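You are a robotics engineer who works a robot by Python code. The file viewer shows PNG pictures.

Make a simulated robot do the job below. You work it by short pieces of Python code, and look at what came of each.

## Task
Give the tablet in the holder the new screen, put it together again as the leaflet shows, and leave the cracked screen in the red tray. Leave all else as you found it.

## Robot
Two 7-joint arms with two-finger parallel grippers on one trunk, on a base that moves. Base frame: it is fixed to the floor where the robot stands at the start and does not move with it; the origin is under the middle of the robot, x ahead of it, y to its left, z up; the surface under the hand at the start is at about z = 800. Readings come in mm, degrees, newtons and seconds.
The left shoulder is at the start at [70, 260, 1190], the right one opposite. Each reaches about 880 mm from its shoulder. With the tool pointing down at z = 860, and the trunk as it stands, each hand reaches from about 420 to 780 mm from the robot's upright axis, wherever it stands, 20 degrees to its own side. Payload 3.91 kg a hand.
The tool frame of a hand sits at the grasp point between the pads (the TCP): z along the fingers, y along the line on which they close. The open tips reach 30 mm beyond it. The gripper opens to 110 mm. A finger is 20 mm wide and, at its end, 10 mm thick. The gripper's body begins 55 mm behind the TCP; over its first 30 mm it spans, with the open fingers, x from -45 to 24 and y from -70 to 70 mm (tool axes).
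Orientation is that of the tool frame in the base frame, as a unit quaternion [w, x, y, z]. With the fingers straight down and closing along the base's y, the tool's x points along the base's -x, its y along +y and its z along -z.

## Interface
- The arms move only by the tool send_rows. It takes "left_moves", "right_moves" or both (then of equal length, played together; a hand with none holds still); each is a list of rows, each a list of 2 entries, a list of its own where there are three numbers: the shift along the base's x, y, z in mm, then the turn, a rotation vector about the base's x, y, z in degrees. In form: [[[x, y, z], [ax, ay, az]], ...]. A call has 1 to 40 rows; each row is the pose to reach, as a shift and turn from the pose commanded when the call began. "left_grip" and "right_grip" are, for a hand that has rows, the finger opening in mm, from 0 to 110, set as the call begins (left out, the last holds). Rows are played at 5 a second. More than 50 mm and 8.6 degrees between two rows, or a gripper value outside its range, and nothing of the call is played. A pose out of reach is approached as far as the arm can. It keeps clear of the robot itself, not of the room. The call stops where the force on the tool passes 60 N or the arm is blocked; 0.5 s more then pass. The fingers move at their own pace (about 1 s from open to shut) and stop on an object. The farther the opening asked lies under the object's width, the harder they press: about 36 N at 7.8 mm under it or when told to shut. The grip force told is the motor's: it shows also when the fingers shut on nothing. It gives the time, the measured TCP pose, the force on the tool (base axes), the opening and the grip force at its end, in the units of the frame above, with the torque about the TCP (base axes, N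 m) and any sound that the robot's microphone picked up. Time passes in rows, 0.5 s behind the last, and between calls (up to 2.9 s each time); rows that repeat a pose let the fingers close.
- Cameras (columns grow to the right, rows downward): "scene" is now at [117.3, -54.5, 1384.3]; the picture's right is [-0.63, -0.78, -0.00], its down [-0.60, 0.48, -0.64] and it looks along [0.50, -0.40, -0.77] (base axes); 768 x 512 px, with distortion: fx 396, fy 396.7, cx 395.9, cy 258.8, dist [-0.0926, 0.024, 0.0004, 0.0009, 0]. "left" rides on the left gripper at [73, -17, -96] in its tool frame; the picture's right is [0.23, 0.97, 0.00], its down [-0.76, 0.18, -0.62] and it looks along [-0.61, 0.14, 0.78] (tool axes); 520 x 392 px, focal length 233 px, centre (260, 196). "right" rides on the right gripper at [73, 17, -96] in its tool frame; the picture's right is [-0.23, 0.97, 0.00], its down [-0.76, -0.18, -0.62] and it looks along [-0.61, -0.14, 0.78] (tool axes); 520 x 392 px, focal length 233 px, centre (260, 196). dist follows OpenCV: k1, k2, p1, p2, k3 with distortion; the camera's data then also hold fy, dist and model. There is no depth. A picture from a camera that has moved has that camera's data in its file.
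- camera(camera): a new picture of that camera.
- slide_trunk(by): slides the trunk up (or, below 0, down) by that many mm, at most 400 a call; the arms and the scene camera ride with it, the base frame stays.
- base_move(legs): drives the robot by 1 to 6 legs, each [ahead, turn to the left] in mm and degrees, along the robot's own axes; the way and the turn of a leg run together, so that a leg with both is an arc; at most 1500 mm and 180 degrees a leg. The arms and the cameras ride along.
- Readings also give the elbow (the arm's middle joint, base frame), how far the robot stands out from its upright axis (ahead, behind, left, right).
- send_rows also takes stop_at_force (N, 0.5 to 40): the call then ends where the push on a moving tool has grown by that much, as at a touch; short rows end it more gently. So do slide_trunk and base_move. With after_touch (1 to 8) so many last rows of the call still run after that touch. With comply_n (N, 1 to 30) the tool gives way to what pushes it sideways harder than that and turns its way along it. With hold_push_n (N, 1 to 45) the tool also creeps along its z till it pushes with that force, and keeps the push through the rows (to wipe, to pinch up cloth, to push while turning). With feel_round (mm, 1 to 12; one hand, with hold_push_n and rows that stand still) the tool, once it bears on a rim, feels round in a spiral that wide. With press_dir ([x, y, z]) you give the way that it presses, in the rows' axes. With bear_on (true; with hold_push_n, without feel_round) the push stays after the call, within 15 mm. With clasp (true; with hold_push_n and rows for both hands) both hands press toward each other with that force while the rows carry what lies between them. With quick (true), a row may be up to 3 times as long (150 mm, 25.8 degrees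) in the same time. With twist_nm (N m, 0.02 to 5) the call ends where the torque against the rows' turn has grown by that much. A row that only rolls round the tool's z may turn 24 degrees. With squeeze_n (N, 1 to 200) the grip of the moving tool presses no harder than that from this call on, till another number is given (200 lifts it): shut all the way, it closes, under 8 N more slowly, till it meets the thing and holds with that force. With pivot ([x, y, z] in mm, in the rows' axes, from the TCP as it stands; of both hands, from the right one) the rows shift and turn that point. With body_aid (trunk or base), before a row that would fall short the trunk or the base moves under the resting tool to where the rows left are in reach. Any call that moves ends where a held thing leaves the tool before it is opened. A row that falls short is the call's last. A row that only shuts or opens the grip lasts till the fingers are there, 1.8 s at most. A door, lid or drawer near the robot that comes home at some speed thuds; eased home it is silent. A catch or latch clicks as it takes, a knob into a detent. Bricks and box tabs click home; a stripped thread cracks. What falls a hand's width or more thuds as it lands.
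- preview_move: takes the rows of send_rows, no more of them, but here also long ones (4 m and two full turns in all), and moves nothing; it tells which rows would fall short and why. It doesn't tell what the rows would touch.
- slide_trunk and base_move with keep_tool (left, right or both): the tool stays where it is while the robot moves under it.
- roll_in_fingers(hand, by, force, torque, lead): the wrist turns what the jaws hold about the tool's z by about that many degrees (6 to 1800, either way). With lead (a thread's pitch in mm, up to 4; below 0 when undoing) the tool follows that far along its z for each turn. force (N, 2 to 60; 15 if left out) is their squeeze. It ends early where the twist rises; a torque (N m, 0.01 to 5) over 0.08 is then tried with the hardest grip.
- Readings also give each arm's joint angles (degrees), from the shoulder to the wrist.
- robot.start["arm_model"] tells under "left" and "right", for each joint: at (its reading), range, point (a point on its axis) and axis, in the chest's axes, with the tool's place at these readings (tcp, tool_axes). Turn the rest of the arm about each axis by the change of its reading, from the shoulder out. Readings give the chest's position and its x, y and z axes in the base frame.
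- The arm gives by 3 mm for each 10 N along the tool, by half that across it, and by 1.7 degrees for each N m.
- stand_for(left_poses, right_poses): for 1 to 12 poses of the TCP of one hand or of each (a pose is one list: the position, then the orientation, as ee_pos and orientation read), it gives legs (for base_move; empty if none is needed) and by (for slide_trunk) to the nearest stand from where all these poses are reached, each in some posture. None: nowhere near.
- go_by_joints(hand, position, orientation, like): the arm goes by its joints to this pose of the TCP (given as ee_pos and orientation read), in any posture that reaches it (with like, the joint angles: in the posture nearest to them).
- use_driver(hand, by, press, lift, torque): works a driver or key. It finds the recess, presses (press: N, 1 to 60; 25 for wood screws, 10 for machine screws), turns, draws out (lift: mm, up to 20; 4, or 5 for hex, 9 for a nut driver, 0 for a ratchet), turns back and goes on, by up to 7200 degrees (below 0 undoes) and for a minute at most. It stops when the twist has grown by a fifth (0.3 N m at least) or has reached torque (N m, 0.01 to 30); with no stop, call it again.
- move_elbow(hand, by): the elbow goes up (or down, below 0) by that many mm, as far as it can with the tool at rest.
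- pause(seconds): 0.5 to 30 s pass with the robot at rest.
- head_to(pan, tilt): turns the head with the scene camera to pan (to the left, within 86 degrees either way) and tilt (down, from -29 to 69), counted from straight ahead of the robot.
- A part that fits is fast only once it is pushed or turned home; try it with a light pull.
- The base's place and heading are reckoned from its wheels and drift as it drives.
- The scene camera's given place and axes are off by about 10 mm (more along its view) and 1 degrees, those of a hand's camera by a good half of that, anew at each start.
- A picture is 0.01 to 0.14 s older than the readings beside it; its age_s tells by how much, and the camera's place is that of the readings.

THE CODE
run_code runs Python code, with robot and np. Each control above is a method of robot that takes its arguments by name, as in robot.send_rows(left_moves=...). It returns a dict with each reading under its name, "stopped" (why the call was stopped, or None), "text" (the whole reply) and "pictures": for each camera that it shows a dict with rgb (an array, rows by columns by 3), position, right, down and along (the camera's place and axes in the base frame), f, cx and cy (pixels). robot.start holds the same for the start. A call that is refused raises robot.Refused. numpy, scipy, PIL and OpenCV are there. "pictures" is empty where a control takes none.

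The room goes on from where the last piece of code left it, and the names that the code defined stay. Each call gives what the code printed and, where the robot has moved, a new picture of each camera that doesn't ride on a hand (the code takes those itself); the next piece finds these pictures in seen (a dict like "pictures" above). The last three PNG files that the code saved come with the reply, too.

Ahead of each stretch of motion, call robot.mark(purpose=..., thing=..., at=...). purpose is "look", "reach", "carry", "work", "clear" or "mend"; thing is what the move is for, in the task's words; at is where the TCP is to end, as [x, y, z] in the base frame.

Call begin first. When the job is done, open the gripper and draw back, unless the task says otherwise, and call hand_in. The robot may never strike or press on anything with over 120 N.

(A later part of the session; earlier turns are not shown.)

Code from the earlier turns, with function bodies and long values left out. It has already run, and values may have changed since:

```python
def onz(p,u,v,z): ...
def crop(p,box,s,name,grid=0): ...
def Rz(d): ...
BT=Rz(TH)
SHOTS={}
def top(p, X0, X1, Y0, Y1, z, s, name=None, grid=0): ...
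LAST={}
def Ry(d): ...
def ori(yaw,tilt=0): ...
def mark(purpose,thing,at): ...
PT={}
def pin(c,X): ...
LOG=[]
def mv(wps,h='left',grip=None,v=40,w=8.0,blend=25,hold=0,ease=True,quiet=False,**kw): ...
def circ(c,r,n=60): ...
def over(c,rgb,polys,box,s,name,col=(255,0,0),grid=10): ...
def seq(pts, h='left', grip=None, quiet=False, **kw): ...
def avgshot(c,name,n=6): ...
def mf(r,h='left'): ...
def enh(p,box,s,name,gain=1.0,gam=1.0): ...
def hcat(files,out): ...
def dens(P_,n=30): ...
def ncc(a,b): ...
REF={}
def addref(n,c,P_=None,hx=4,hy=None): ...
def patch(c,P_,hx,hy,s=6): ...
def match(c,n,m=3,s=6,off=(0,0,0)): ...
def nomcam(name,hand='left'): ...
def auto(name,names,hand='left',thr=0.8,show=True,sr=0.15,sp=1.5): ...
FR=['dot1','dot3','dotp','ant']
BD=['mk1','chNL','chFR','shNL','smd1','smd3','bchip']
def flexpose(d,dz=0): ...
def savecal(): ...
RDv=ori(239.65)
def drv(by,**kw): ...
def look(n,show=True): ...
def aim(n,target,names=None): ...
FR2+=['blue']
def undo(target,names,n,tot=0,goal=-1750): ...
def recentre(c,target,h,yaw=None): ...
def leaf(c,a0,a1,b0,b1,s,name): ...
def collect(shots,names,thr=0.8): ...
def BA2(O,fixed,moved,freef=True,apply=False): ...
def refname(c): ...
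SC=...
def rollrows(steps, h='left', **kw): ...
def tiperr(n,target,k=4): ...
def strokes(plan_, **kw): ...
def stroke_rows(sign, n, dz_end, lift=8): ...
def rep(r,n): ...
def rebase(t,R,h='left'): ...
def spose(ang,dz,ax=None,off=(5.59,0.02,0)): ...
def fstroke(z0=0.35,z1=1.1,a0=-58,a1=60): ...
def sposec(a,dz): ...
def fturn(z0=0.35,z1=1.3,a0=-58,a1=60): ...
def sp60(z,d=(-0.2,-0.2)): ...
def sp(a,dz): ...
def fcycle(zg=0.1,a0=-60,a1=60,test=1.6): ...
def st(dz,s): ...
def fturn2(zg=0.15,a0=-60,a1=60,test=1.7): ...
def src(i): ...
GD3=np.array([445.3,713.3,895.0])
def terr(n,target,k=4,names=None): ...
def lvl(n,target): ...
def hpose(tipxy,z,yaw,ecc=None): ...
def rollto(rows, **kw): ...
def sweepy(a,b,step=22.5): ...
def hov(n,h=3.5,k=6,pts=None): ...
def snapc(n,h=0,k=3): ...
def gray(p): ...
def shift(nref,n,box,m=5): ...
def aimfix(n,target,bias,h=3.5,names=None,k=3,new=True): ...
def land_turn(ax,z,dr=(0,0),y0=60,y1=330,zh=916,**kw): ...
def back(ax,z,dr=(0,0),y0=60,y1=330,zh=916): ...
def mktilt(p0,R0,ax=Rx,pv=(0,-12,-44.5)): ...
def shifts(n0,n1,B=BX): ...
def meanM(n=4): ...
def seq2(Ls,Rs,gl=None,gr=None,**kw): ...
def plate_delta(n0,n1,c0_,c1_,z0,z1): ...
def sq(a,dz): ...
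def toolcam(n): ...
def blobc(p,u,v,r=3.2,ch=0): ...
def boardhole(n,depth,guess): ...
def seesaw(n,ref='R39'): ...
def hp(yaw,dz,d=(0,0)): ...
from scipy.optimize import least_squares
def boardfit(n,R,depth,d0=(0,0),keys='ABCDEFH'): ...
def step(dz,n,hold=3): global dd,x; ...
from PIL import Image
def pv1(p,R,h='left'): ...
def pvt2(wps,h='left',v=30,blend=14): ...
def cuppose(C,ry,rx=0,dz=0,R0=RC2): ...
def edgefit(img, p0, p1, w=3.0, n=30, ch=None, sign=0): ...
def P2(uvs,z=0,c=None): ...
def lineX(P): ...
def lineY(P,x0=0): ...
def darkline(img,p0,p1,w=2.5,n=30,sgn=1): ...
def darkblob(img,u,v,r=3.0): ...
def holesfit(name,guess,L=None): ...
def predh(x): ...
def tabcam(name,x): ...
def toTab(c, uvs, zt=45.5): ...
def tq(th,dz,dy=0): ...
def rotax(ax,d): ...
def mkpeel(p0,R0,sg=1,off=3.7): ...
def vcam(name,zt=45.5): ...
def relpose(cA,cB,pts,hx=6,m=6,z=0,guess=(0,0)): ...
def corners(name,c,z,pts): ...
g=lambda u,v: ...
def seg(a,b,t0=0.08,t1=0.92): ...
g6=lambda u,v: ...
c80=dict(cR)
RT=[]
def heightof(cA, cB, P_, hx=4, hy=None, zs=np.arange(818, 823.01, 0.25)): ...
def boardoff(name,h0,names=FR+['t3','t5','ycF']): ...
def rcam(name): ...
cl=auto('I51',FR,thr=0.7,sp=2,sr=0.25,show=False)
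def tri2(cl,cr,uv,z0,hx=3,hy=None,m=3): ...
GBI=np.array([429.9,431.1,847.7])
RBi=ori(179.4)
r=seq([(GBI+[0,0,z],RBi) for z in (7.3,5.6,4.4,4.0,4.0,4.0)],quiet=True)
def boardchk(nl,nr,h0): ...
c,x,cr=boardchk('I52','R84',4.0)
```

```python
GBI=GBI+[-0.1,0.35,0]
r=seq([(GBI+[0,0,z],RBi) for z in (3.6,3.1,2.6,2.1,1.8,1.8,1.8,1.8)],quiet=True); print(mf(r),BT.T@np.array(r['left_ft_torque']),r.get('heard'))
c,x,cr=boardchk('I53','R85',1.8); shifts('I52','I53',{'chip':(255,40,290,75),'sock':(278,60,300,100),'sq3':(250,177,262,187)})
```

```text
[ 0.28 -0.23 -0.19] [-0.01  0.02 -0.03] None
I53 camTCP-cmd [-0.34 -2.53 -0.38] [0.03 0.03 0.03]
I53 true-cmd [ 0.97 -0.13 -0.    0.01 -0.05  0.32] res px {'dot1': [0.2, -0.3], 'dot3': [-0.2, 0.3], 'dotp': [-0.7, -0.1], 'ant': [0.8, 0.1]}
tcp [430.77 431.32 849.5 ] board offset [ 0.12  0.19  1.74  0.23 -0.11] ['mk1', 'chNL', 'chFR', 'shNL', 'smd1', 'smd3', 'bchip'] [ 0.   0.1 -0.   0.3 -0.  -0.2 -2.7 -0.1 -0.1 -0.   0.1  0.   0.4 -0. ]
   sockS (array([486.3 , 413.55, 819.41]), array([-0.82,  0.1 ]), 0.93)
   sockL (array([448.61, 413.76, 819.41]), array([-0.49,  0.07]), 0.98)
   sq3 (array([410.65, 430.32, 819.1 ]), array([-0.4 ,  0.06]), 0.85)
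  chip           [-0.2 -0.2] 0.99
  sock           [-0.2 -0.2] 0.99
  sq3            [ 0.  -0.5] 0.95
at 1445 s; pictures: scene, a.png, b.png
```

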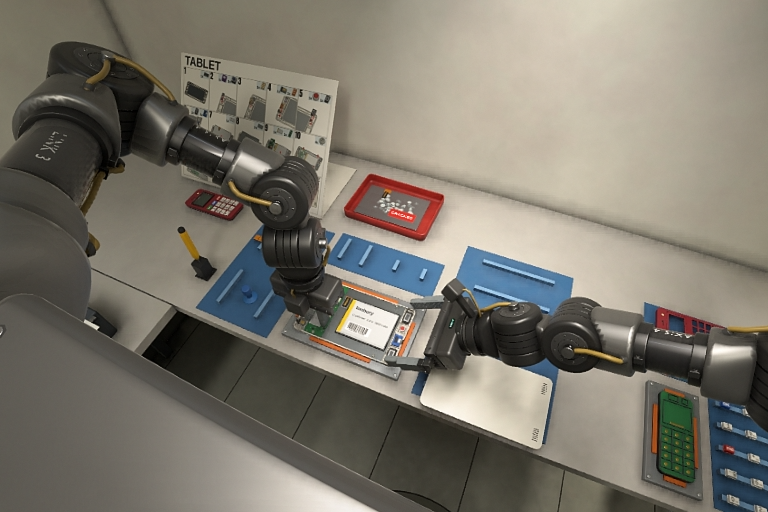

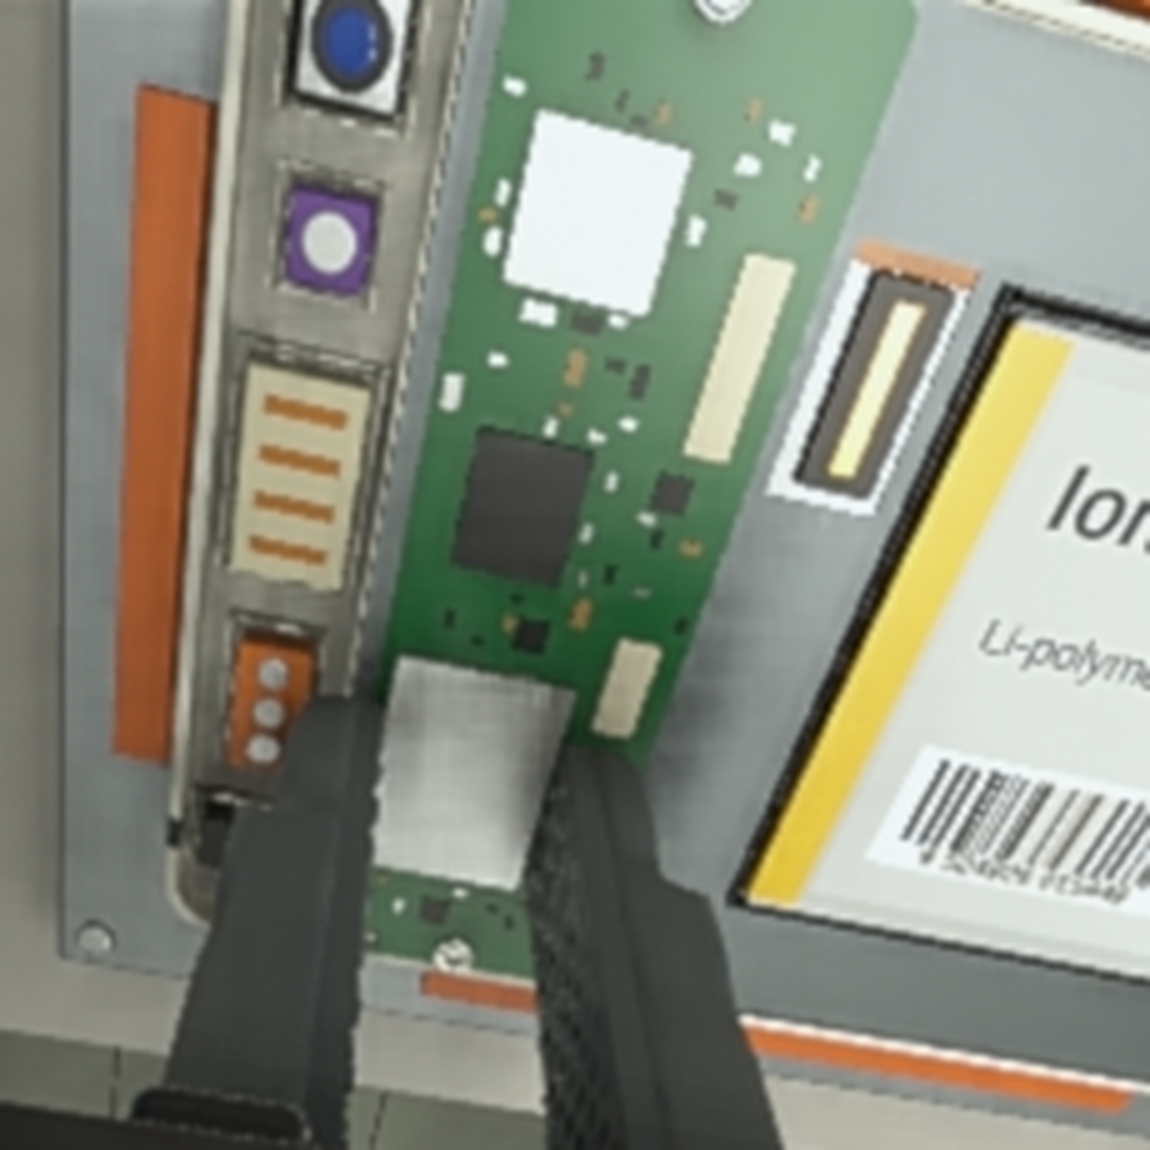

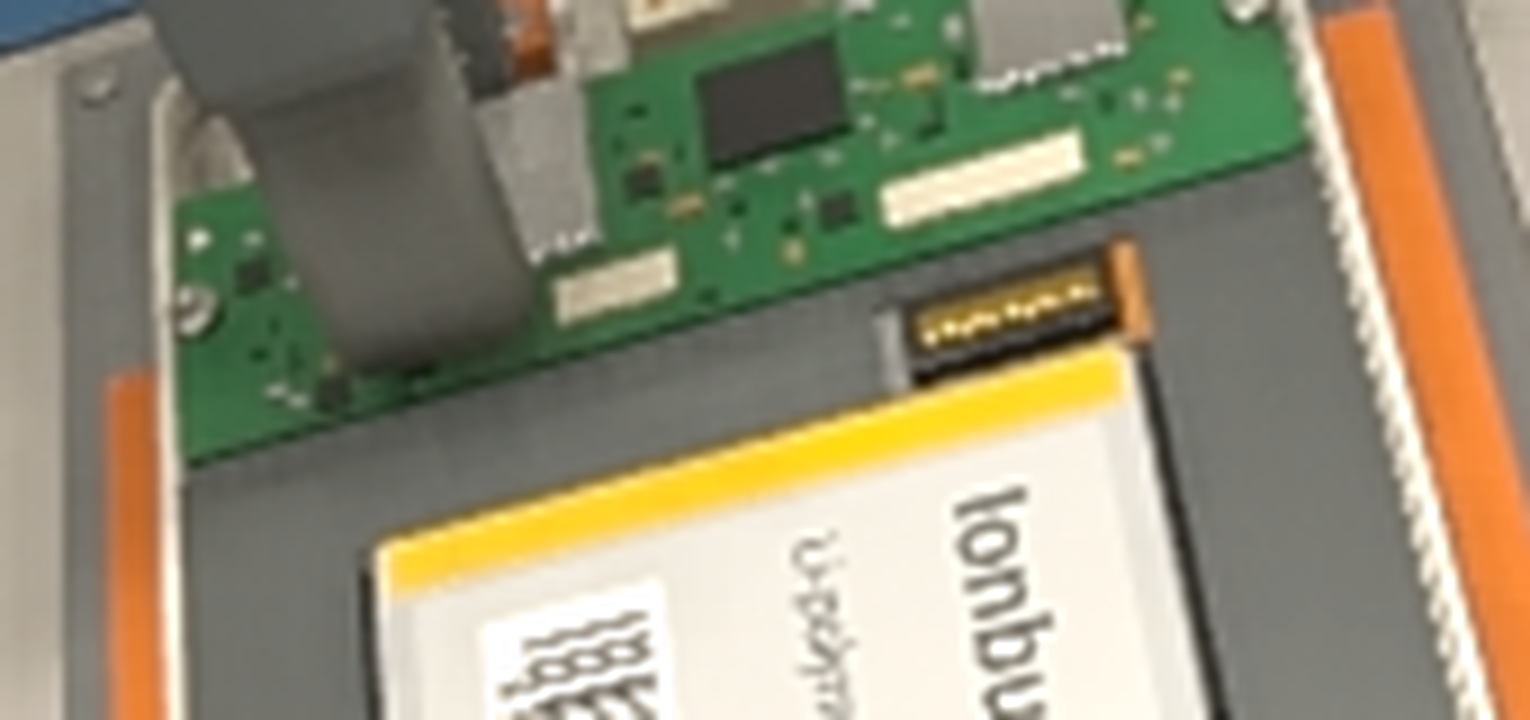

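```python
GBI=GBI+[0.05,-0.1,0]
r=seq([(GBI+[0,0,z],RBi) for z in (1.3,0.7,0.1,-0.5,-0.8,-0.8,-0.8,-0.8)],quiet=True); print(mf(r),BT.T@np.array(r['left_ft_torque']),r.get('heard'))
c,x,cr=boardchk('I54','R86',0); shifts('I52','I54',{'chip':(255,40,290,75),'sock':(278,60,300,100),'sq3':(250,177,262,187)})
```

```text
[-0.19 -0.08  3.21] [0.05 0.02 0.02] None
I54 camTCP-cmd [ 0.69 -0.38 -0.39] [ 0.19 -0.03  0.07]
I54 true-cmd [ 1.1   0.03  1.16  0.02 -0.04  0.29] res px {'dot1': [0.2, -0.2], 'dot3': [-0.1, 0.3], 'dotp': [-0.7, -0.1], 'ant': [0.9, 0.1]}
tcp [430.95 431.38 848.06] board offset [ 0.25  0.25  0.44  0.17 -0.08] ['mk1', 'chNL', 'chFR', 'shNL', 'smd1', 'smd3', 'bchip'] [ 0.1  0.1  0.1  0.2 -0.1 -0.1 -2.7 -0.2 -0.2 -0.   0.1  0.   0.3 -0. ]
   sockS (array([486.56, 413.74, 818.58]), array([-0.65,  0.08]), 0.93)
   sockL (array([448.99, 413.94, 818.47]), array([-0.32,  0.05]), 0.97)
   sq3 (array([411.11, 430.45, 818.07]), array([ 0.04, -0.01]), 0.82)
  chip           [-0.2  0. ] 0.98
  sock           [-0.2  0. ] 0.99
  sq3            [ 0.  -0.2] 0.95
at 1447 s; pictures: scene, a.png, b.png
```

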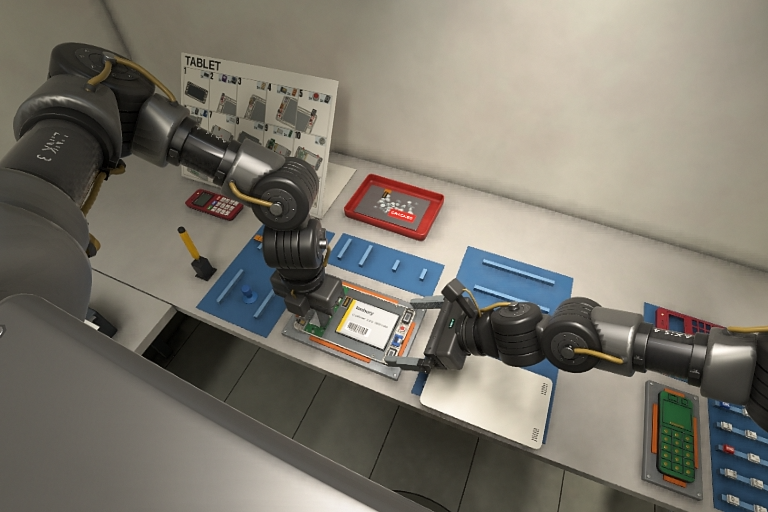

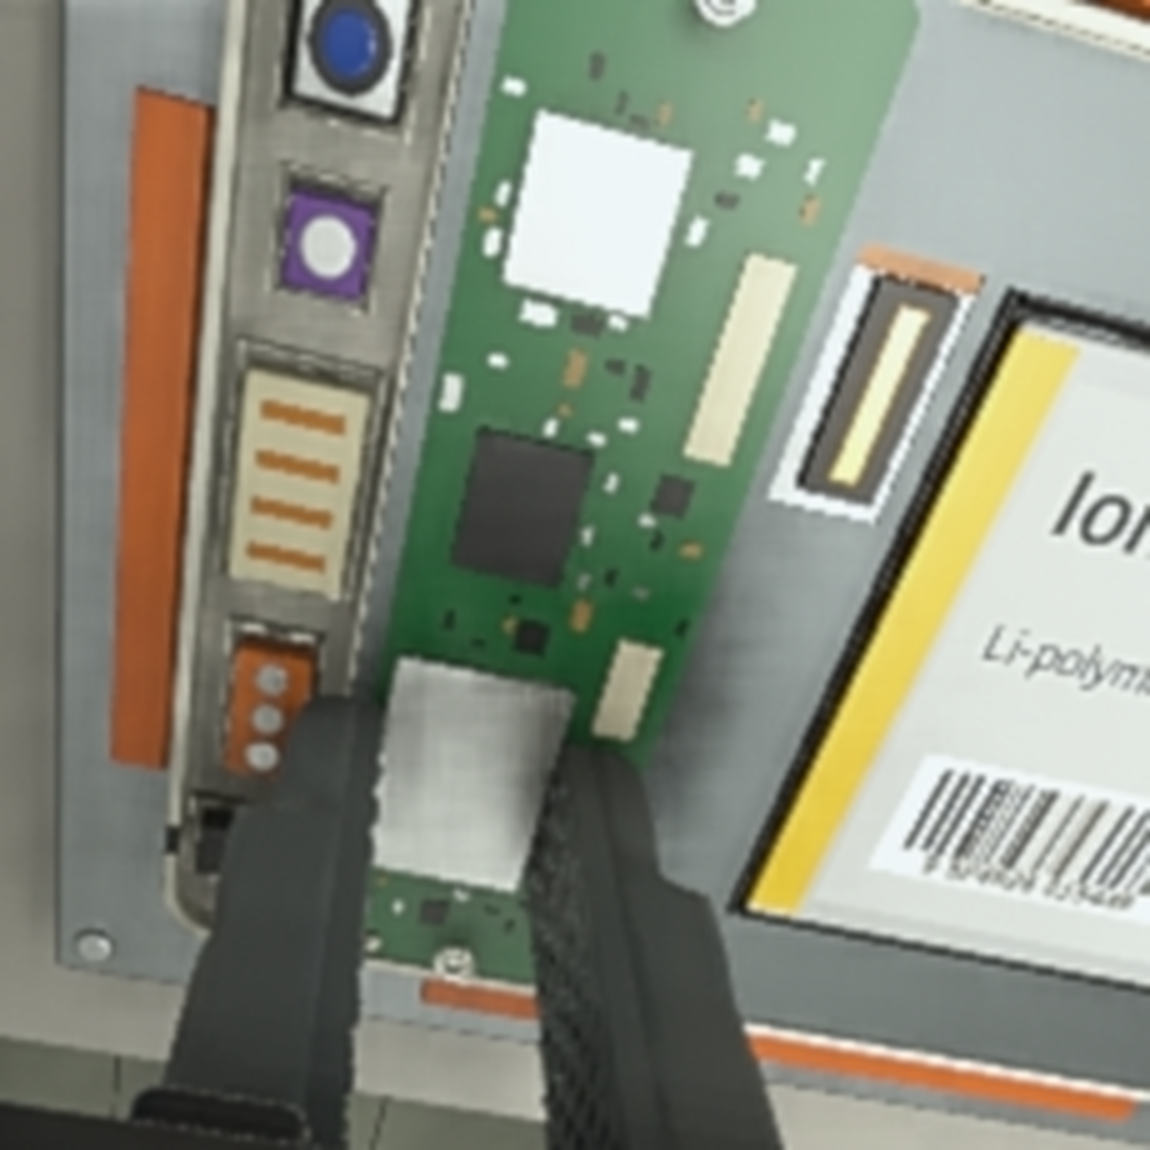

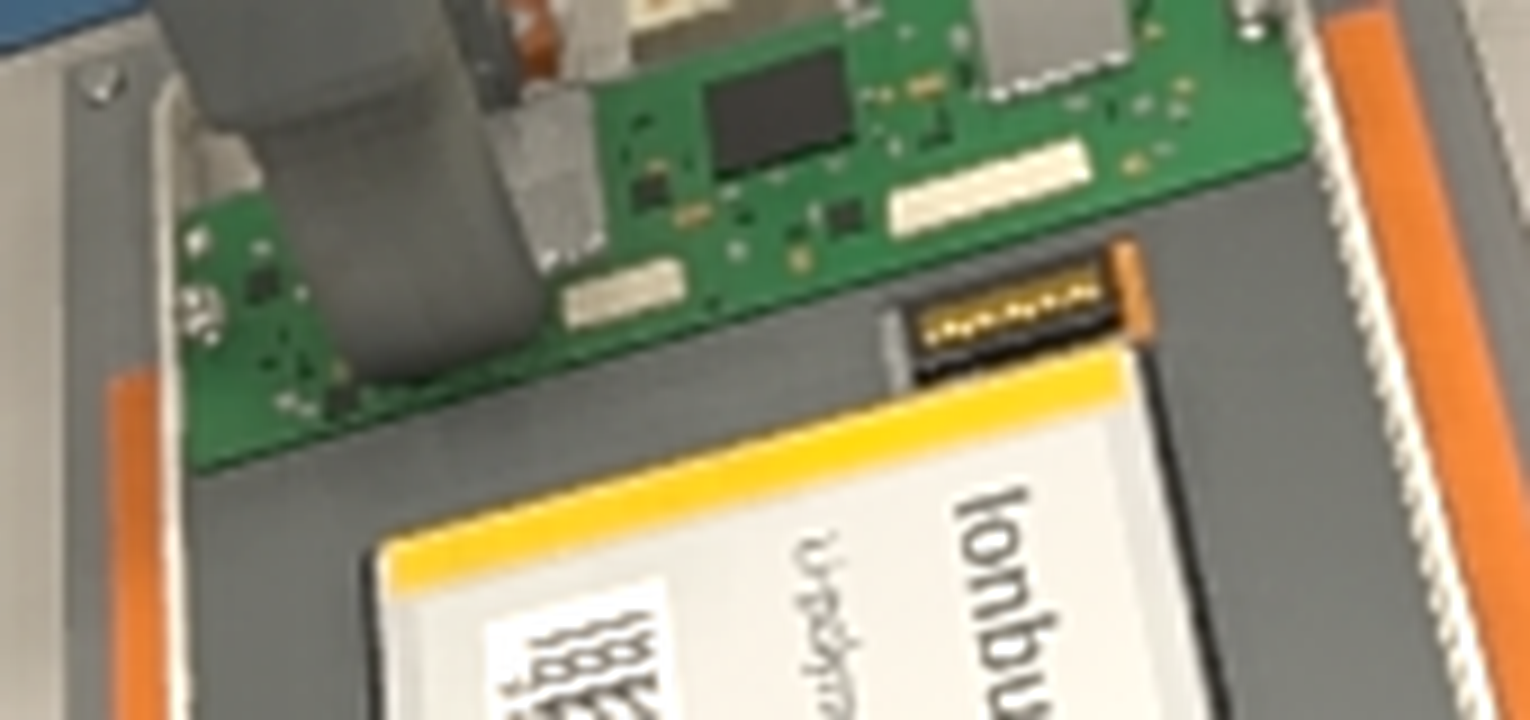

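```python
mark('clear','board',GBI+[0,0,30])
r=seq([(GBI+[0,0,0.3],RBi)]*2,quiet=True)
r=seq([(GBI+[0,0,z],RBi) for z in (0.4,0.5,3,9,16)],grip=30,squeeze_n=200,quiet=True); print(r.get('heard'))
c,x,cr=boardchk('I55','R87',0)
```

```text
None
I55 camTCP-cmd [-0.67 -1.26 -2.14] [0.2  0.01 0.1 ]
I55 true-cmd [ 0.75 -1.23 -0.29 -0.01 -0.01  0.79] res px {'dot1': [1.2, 0.2], 'dot3': [-0.3, -0.1], 'dotp': [-0.8, 0.0], 'ant': [0.4, -0.1]}
tcp [430.6  430.12 863.41] board offset [ 0.55 -0.17  1.11  0.64  0.03] ['mk1', 'chNL', 'chFR', 'shNL', 'smd1', 'smd3', 'bchip'] [-0.1 -0.1  0.1  0.1 -0.1 -0.2 -0.1  0.  -0.3  0.   0.1 -0.   0.3  0.1]
   sockS None
   sockL None
   sq3 (array([400.67, 427.02, 819.28]), array([-0.24,  0.03]), 0.63)
at 1449 s; pictures: scene, a.png, b.png
```

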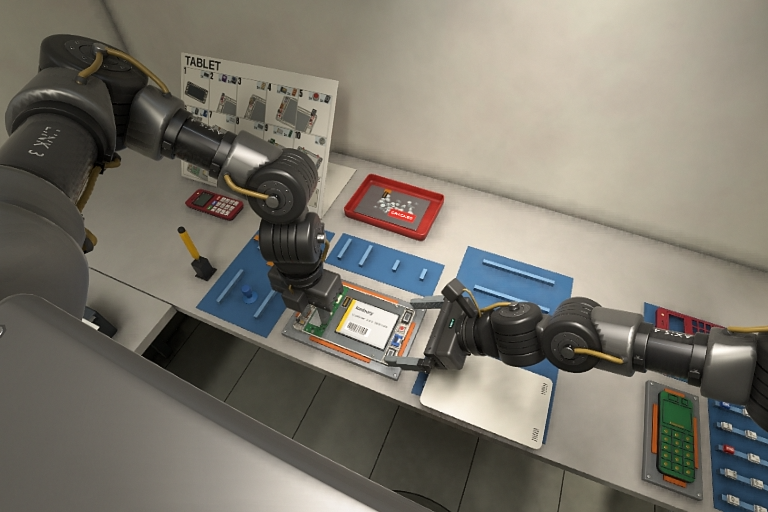

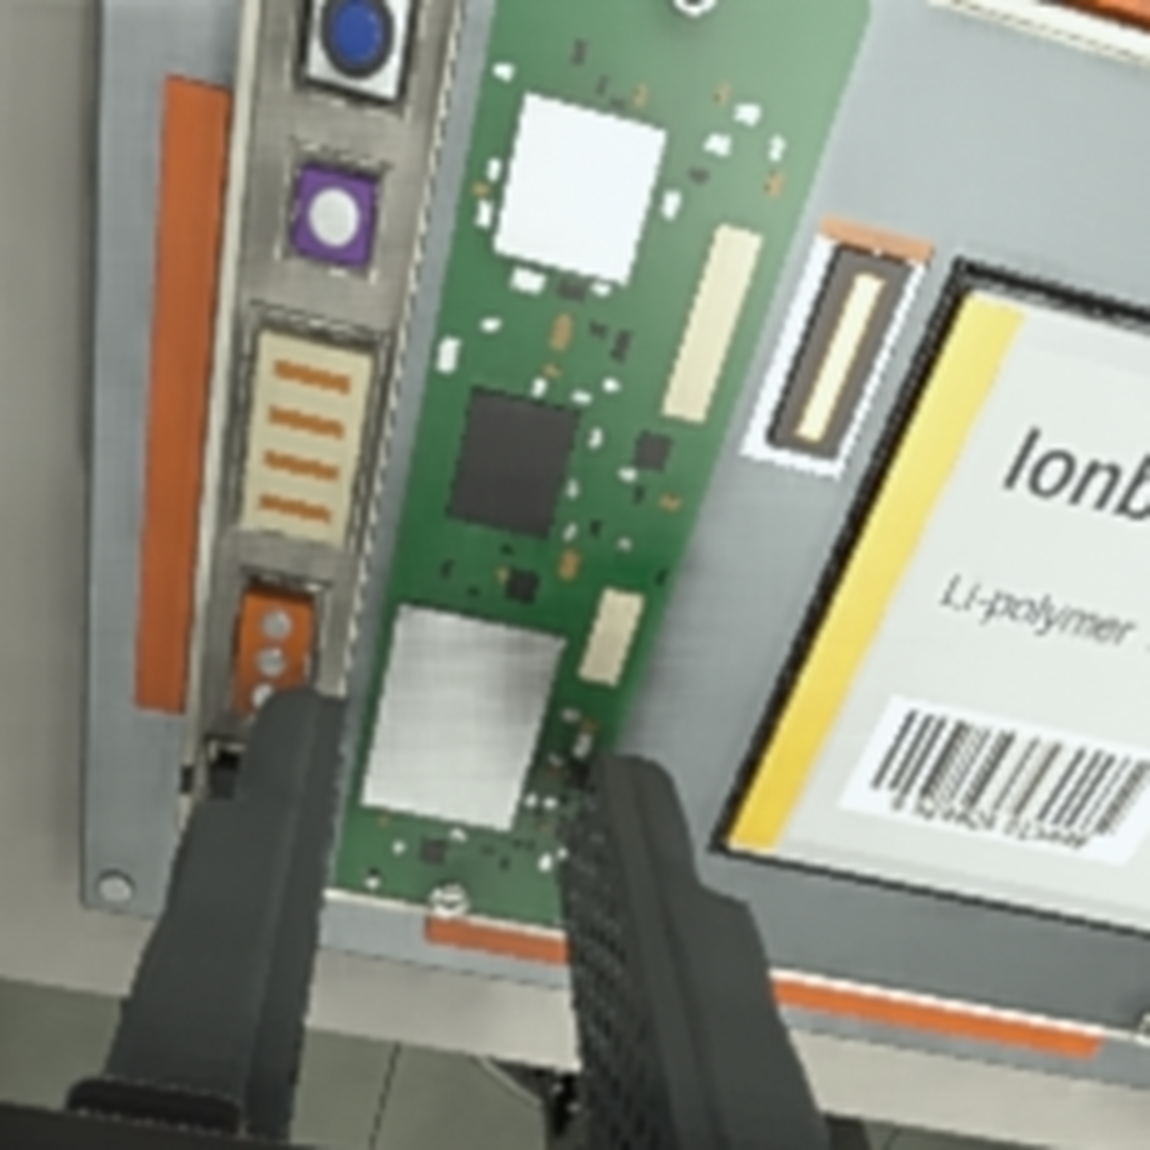

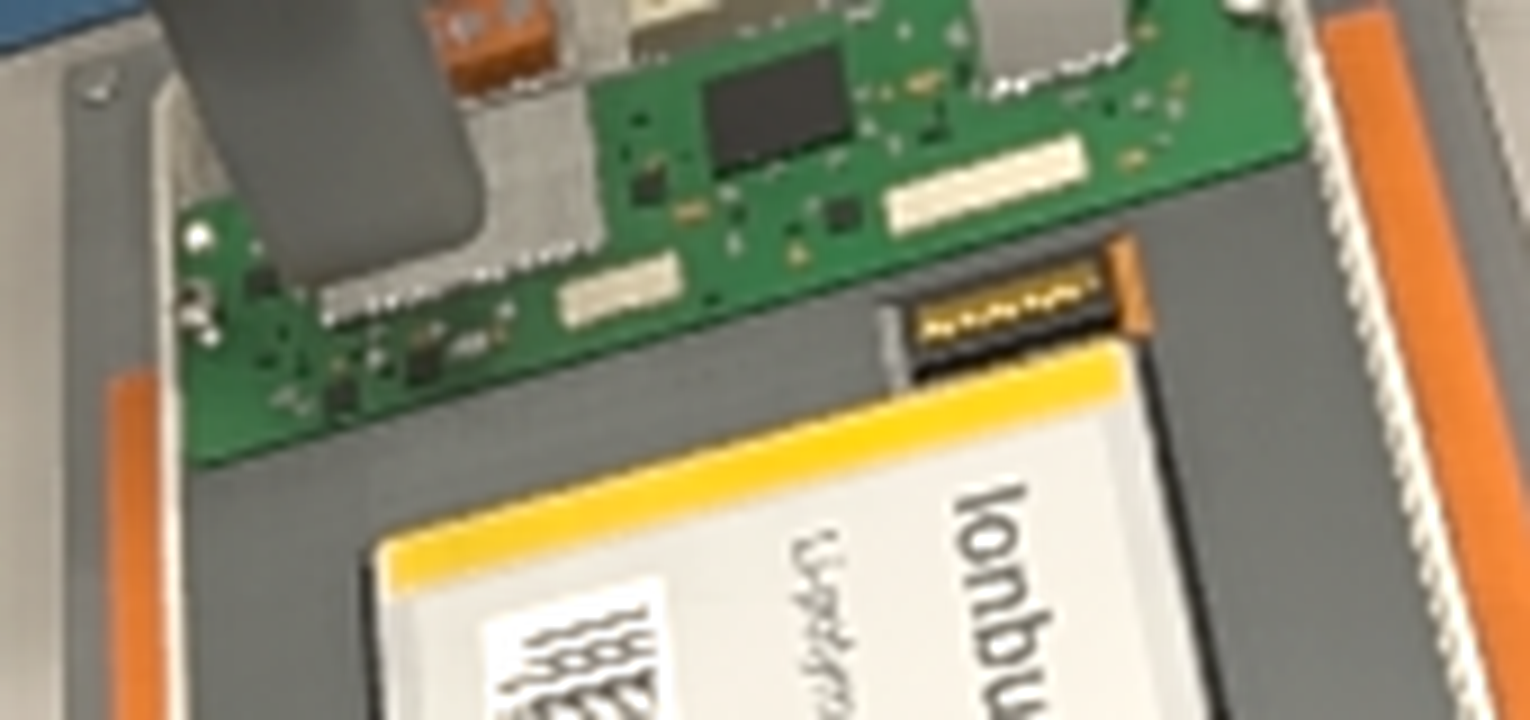

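```python
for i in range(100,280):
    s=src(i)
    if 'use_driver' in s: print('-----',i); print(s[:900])
for k,v in globals().copy().items():
    if isinstance(v,dict) and 'text' in v and 'turned' in str(v.get('text','')): print(k,v['text'][-500:])
for cm,l in LOG:
    if 'turned' in l: print(l['clock'],l['turned'],l['stopped'])
```

```text
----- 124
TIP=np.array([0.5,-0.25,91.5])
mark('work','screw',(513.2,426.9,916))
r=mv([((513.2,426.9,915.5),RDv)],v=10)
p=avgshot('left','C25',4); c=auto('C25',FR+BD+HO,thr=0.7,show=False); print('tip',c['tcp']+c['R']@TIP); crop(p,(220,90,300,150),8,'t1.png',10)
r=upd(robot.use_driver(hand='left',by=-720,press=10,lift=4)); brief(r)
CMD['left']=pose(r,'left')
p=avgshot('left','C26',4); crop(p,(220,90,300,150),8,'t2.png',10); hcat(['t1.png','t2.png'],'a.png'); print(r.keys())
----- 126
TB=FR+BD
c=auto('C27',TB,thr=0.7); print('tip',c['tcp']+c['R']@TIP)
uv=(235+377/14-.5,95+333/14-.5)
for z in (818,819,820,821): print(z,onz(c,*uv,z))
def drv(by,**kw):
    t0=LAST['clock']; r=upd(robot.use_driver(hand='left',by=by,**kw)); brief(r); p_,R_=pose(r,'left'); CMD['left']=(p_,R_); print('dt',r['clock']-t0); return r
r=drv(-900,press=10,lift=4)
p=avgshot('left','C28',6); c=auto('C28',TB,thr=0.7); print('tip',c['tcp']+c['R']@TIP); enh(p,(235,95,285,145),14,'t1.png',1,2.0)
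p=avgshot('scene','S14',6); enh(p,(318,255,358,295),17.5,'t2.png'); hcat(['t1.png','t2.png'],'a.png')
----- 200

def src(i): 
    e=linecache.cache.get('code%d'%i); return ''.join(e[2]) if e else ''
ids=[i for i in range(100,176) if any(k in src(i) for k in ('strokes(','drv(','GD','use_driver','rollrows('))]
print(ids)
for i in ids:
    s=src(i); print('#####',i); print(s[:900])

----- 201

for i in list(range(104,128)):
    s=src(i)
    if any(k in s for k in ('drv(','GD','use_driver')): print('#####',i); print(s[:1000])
at 1449 s; pictures: none, as the robot has not moved
```

```python
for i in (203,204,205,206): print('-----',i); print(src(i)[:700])
mark('reach','screwdriver',GD3)
r=mv([((440,440,885),ori(186)),((446,465,912),ori(195))],v=25,blend=8,hold=1,quiet=True)
b=avgshot('left','I56',10); Image.fromarray(b['rgb']).resize((1560,1176),Image.LANCZOS).save('a.png')
p=avgshot('right','R88',10); enh(p,(160,0,330,80),9,'b.png',1.2,0.8)
print([robot.camera(camera='left')['left_ft_torque'] for _ in range(5)], LAST.get('turned'))
```

```text
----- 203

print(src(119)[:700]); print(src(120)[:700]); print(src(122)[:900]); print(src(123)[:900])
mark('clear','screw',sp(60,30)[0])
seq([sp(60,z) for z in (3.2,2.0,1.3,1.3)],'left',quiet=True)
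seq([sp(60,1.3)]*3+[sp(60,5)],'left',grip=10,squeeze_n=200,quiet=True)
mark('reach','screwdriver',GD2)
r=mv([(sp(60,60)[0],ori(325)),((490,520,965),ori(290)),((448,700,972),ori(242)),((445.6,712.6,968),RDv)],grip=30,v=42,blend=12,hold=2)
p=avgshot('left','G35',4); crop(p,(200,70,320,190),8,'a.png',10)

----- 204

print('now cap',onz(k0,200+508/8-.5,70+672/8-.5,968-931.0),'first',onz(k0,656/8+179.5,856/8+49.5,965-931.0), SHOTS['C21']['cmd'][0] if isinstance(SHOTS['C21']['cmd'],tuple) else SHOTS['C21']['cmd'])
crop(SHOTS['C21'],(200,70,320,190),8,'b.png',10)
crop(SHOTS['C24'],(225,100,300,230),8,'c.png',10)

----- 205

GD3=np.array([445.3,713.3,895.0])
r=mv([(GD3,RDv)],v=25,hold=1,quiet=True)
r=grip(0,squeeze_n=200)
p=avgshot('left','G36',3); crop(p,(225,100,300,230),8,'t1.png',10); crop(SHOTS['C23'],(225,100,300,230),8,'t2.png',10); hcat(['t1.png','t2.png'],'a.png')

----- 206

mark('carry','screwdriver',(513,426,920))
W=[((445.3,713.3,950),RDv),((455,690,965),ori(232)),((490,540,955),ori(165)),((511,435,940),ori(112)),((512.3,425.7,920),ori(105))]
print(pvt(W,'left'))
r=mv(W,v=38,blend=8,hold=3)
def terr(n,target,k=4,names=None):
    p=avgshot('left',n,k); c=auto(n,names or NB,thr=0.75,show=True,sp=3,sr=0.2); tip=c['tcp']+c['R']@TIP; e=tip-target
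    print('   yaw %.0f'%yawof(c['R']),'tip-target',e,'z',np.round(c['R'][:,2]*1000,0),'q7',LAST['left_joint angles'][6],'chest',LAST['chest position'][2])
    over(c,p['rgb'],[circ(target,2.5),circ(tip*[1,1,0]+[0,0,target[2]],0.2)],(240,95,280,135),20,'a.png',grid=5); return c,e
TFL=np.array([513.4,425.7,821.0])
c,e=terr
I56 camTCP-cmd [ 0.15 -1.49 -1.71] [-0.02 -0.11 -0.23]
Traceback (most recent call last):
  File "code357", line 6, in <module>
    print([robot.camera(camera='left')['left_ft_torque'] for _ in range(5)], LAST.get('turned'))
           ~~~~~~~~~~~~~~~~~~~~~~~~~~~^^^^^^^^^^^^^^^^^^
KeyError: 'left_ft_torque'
at 1450 s; pictures: scene, a.png, b.png
```

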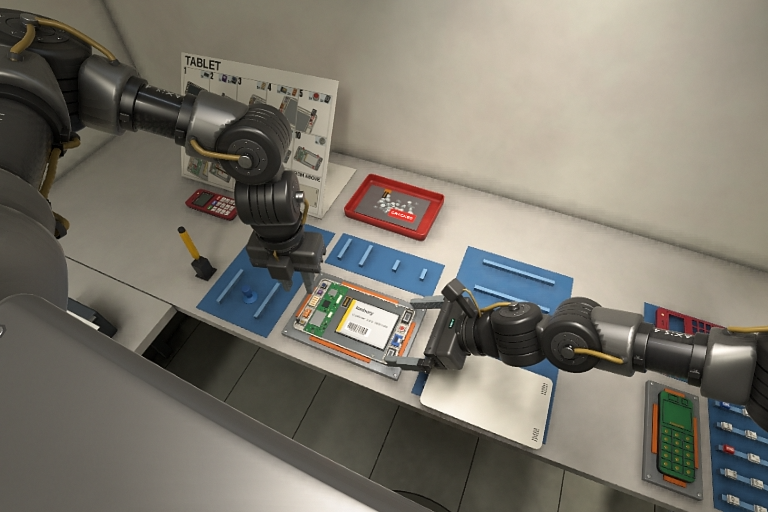

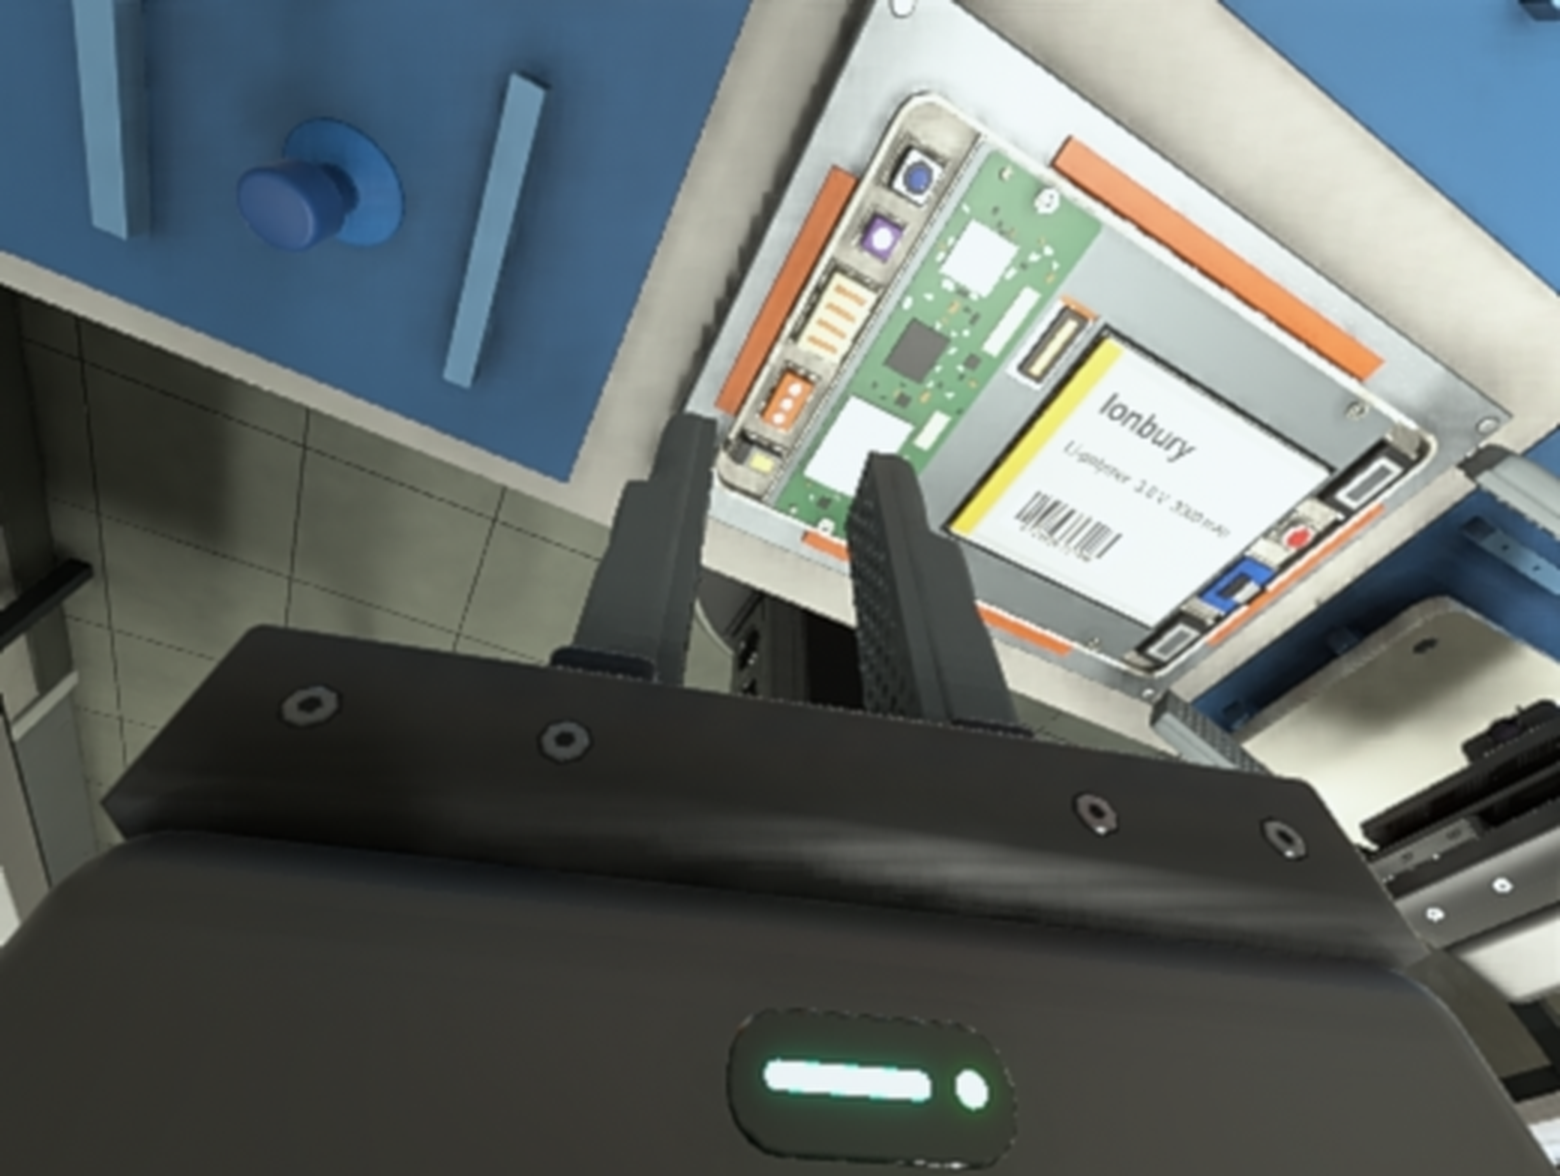

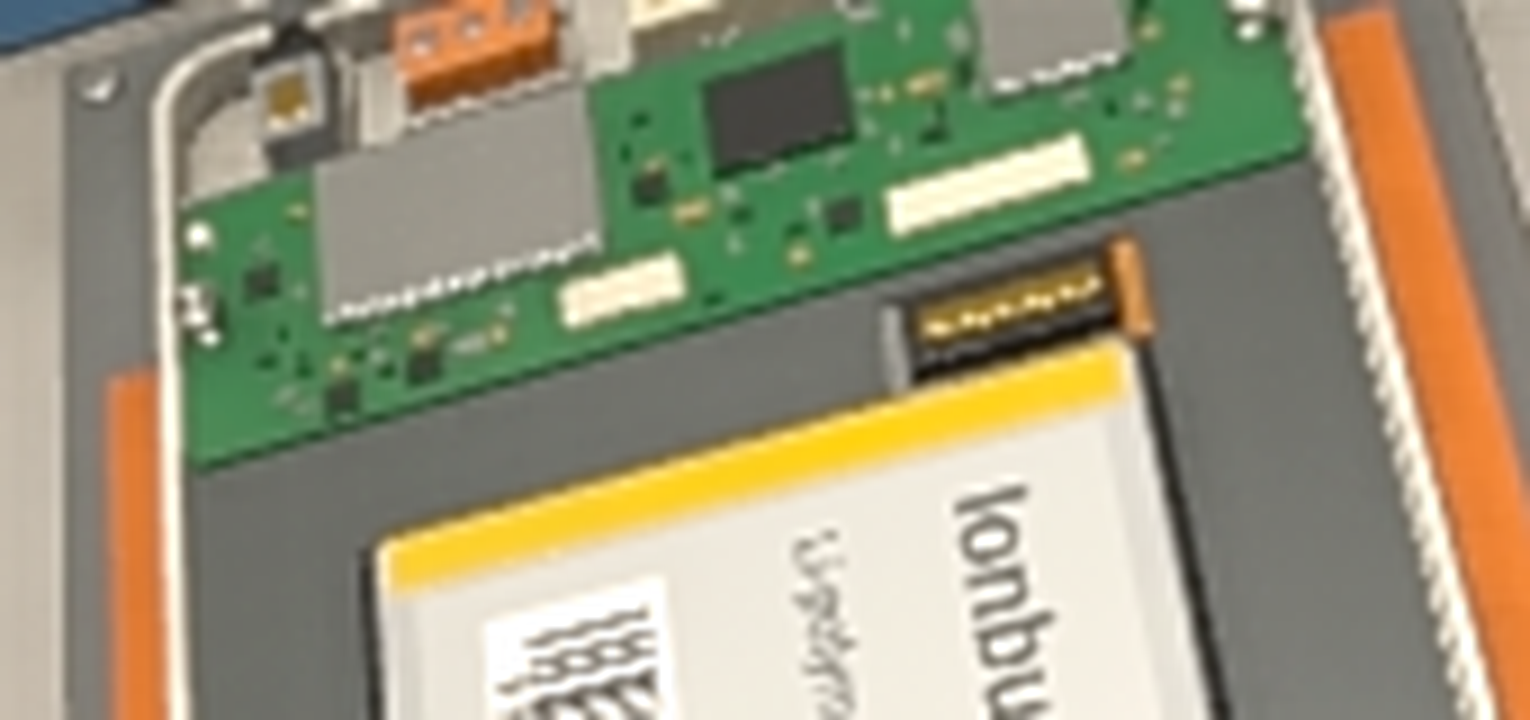

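```python
W=[((448,560,962),ori(215)),((446,690,974),ori(237)),((445.6,712.6,968),RDv)]
print(pvt2(W))
r=mv(W,v=42,blend=12,hold=2)
b=avgshot('left','I57',4)
crop(SHOTS['G35'],(200,70,320,190),7,'t1.png',10); crop(b,(200,70,320,190),7,'t2.png',10); hcat(['t1.png','t2.png'],'a.png')
c56=auto('I56',FR+FR2+BD,thr=0.7,sp=2.5,sr=0.3)
fs=[]
for k in ('NL','FL','NR','FR'):
    uv=pin(c56,SC[k]+[0,0,2]); box=(int(uv[0])-10,int(uv[1])-10,int(uv[0])+10,int(uv[1])+10)
    over(c56,SHOTS['I56']['rgb'],[circ(SC[k]*[1,1,0]+[0,0,820.9 if k[1]=='L' else 819.9],2.5)],box,20,k+'.png'); fs.append(k+'.png')
hcat(fs,'b.png')
```

```text
9 every row is in reach
t=1452.4 left T=[445.41 710.8  968.6 ] yaw=239.6 z=[-0.004, -0.0, -1.0] F=[-0.16 -0.27  0.4 ] M=[0.02, -0.01, 0.02] w=30.2 gf=0.0 q=[101.6, 79.1, -115.5, 94.2, -76.1, 1.2, -13.3] stop=None
   left joints allow a turn about the tool's z of: [160.0, -180.0]
   meas-cmd [-0.19 -1.8   0.6 ] [-0.03  0.25 -0.06]
I57 camTCP-cmd [ 0.31 -1.77 -0.01] [ 0.09  0.25 -0.09]
I56 true-cmd [ 1.13 -0.79 -0.77 -0.15  0.16 -0.11] res px {'dot1': [0.1, 0.3], 'dot3': [0.1, 0.1], 'dotp': [-0.6, -0.3], 'ant': [0.3, 0.1], 'spF': [-0.2, 0.1], 'spN': [0.5, 0.1], 'red': [0.1, 0.3], 'blue': [-0.4, -0.2], 'mk1': [0.0, -0.3], 'chNL': [0.3, -0.2], 'chFR': [-0.3, -0.0], 'shNL': [0.0, -0.1], 'smd1': [0.1, -0.0], 'smd3': [0.1, -0.2], 'bchip': [-0.2, 0.5]}
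at 1452 s; pictures: scene, a.png, b.png
```

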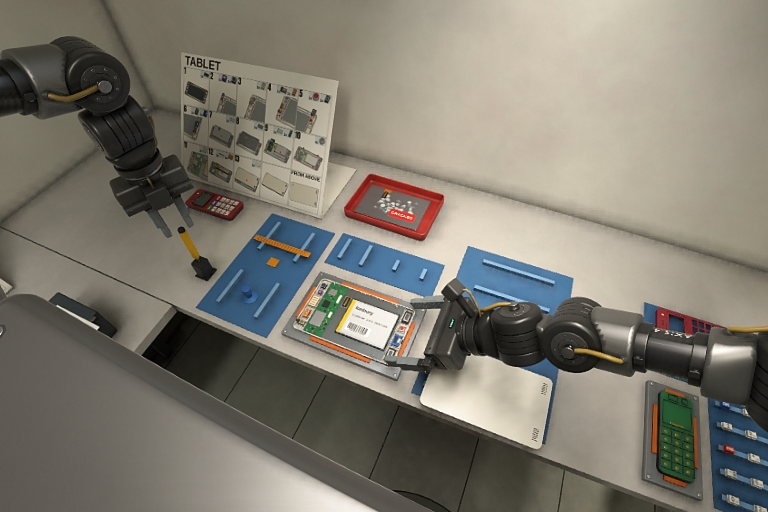

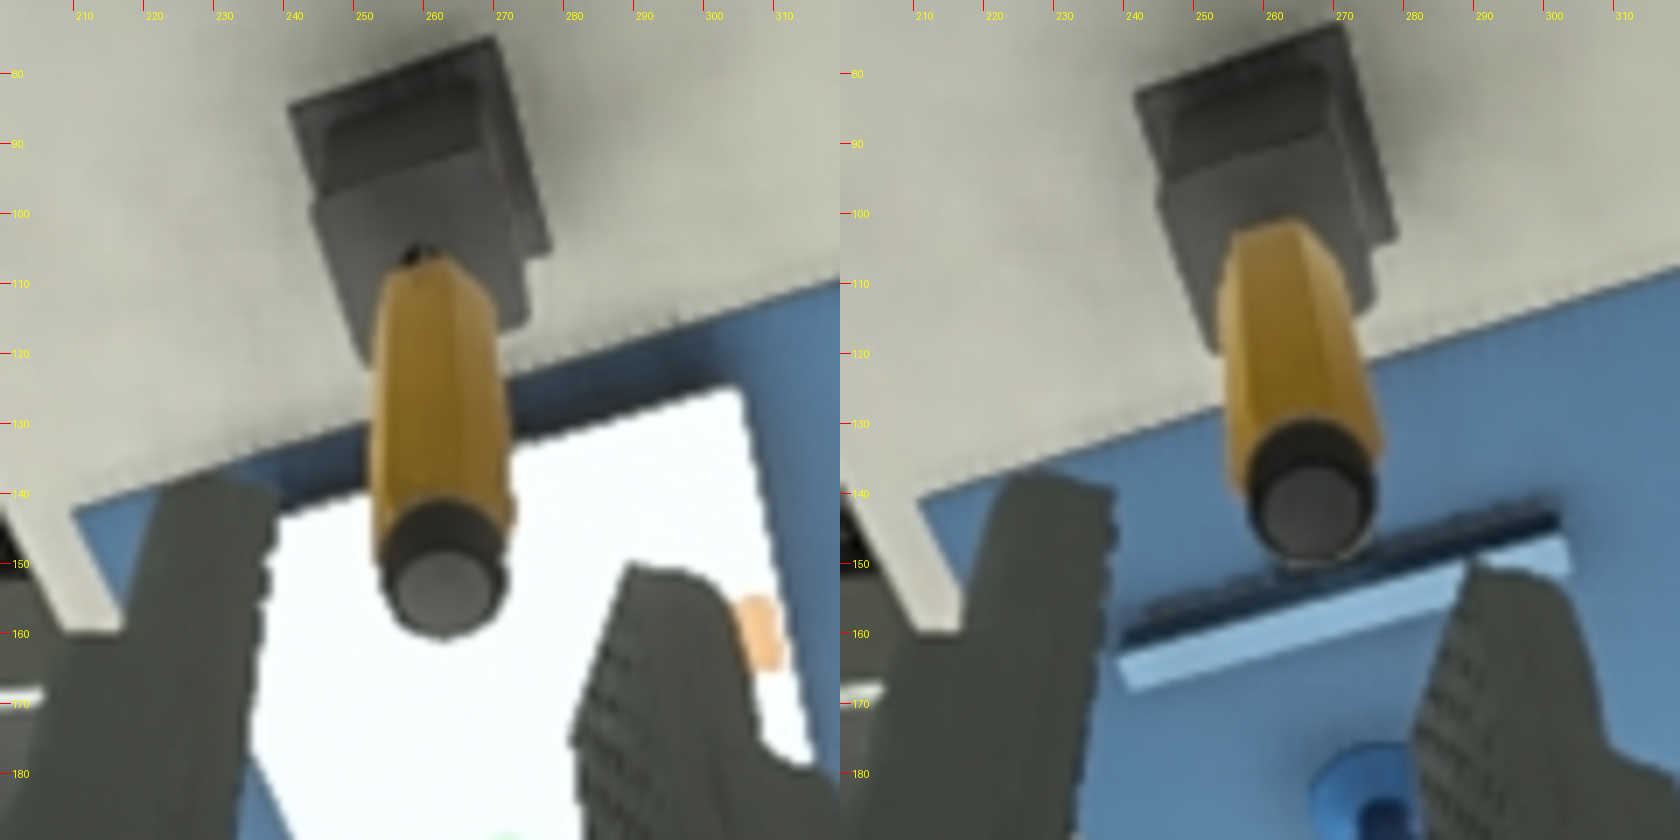

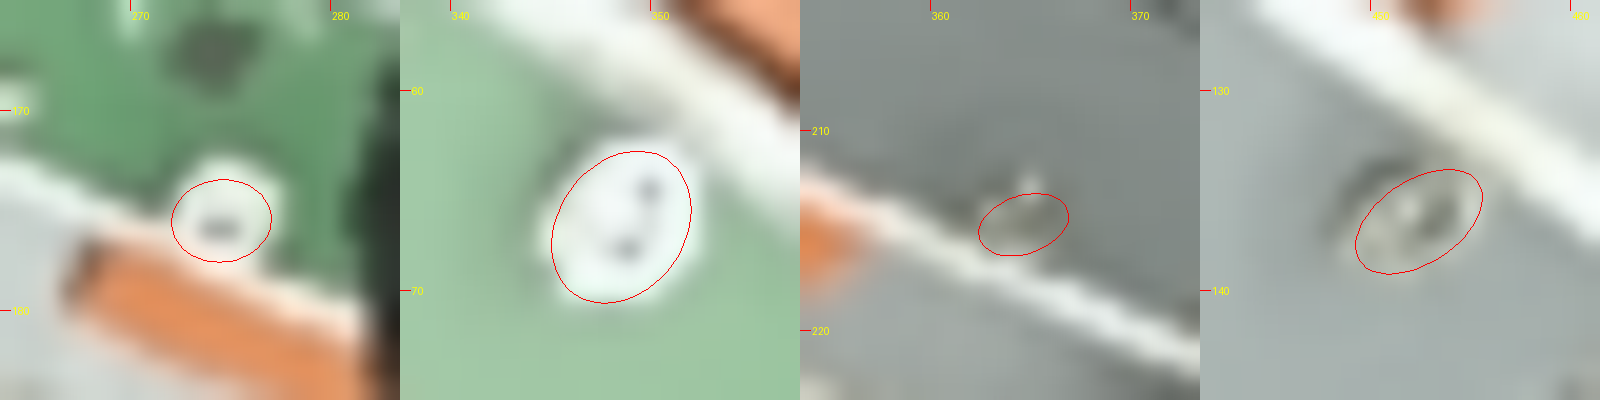

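```python
print(shift('G35','I57',(238,72,280,100),m=6), PT['hole'])
for n,cap,hole in (('G35',(262.5,153.7),(259.0,106.0)),('I57',(266.4,141.9),(259.8,104.0))):
    c=nomcam(n); t=onz(c,*cap,931.0); h=onz(c,*hole,PT['hole'][2]); print(n,'cap',t,'hole',h,'lean',np.degrees((t-h)[:2]/(t-h)[2]),'in tool',RDv.T@(t-h)/(t-h)[2]*57.3)
c=nomcam('C21'); print(onz(c,656/8+179.5,856/8+49.5,931))
enh(SHOTS['I57'],(240,90,290,160),14,'t1.png',1.5,1.0); enh(SHOTS['G35'],(240,95,290,165),14,'t2.png',1.5,1.0); hcat(['t1.png','t2.png'],'a.png')
crop(SHOTS['G36'],(225,100,300,230),8,'t1.png',10); crop(SHOTS['H6'],(225,100,300,230),8,'t2.png',10); hcat(['t1.png','t2.png'],'b.png')
print(RDv)
```

```text
(array([ 0.83, -2.  ]), 0.996123194694519) [445.02 712.94 839.21]
G35 cap [446.45 712.   931.  ] hole [444.17 713.81 839.21] lean [ 1.42 -1.13] in tool [ -0.26   1.8  -57.3 ]
I57 cap [451.43 719.44 931.  ] hole [445.49 715.38 839.21] lean [3.71 2.54] in tool [  4.06   1.92 -57.3 ]
[444.77 712.71 931.  ]
[[ 0.51  0.86  0.  ]
 [ 0.86 -0.51  0.  ]
 [ 0.    0.   -1.  ]]
at 1452 s; pictures: a.png, b.png
```

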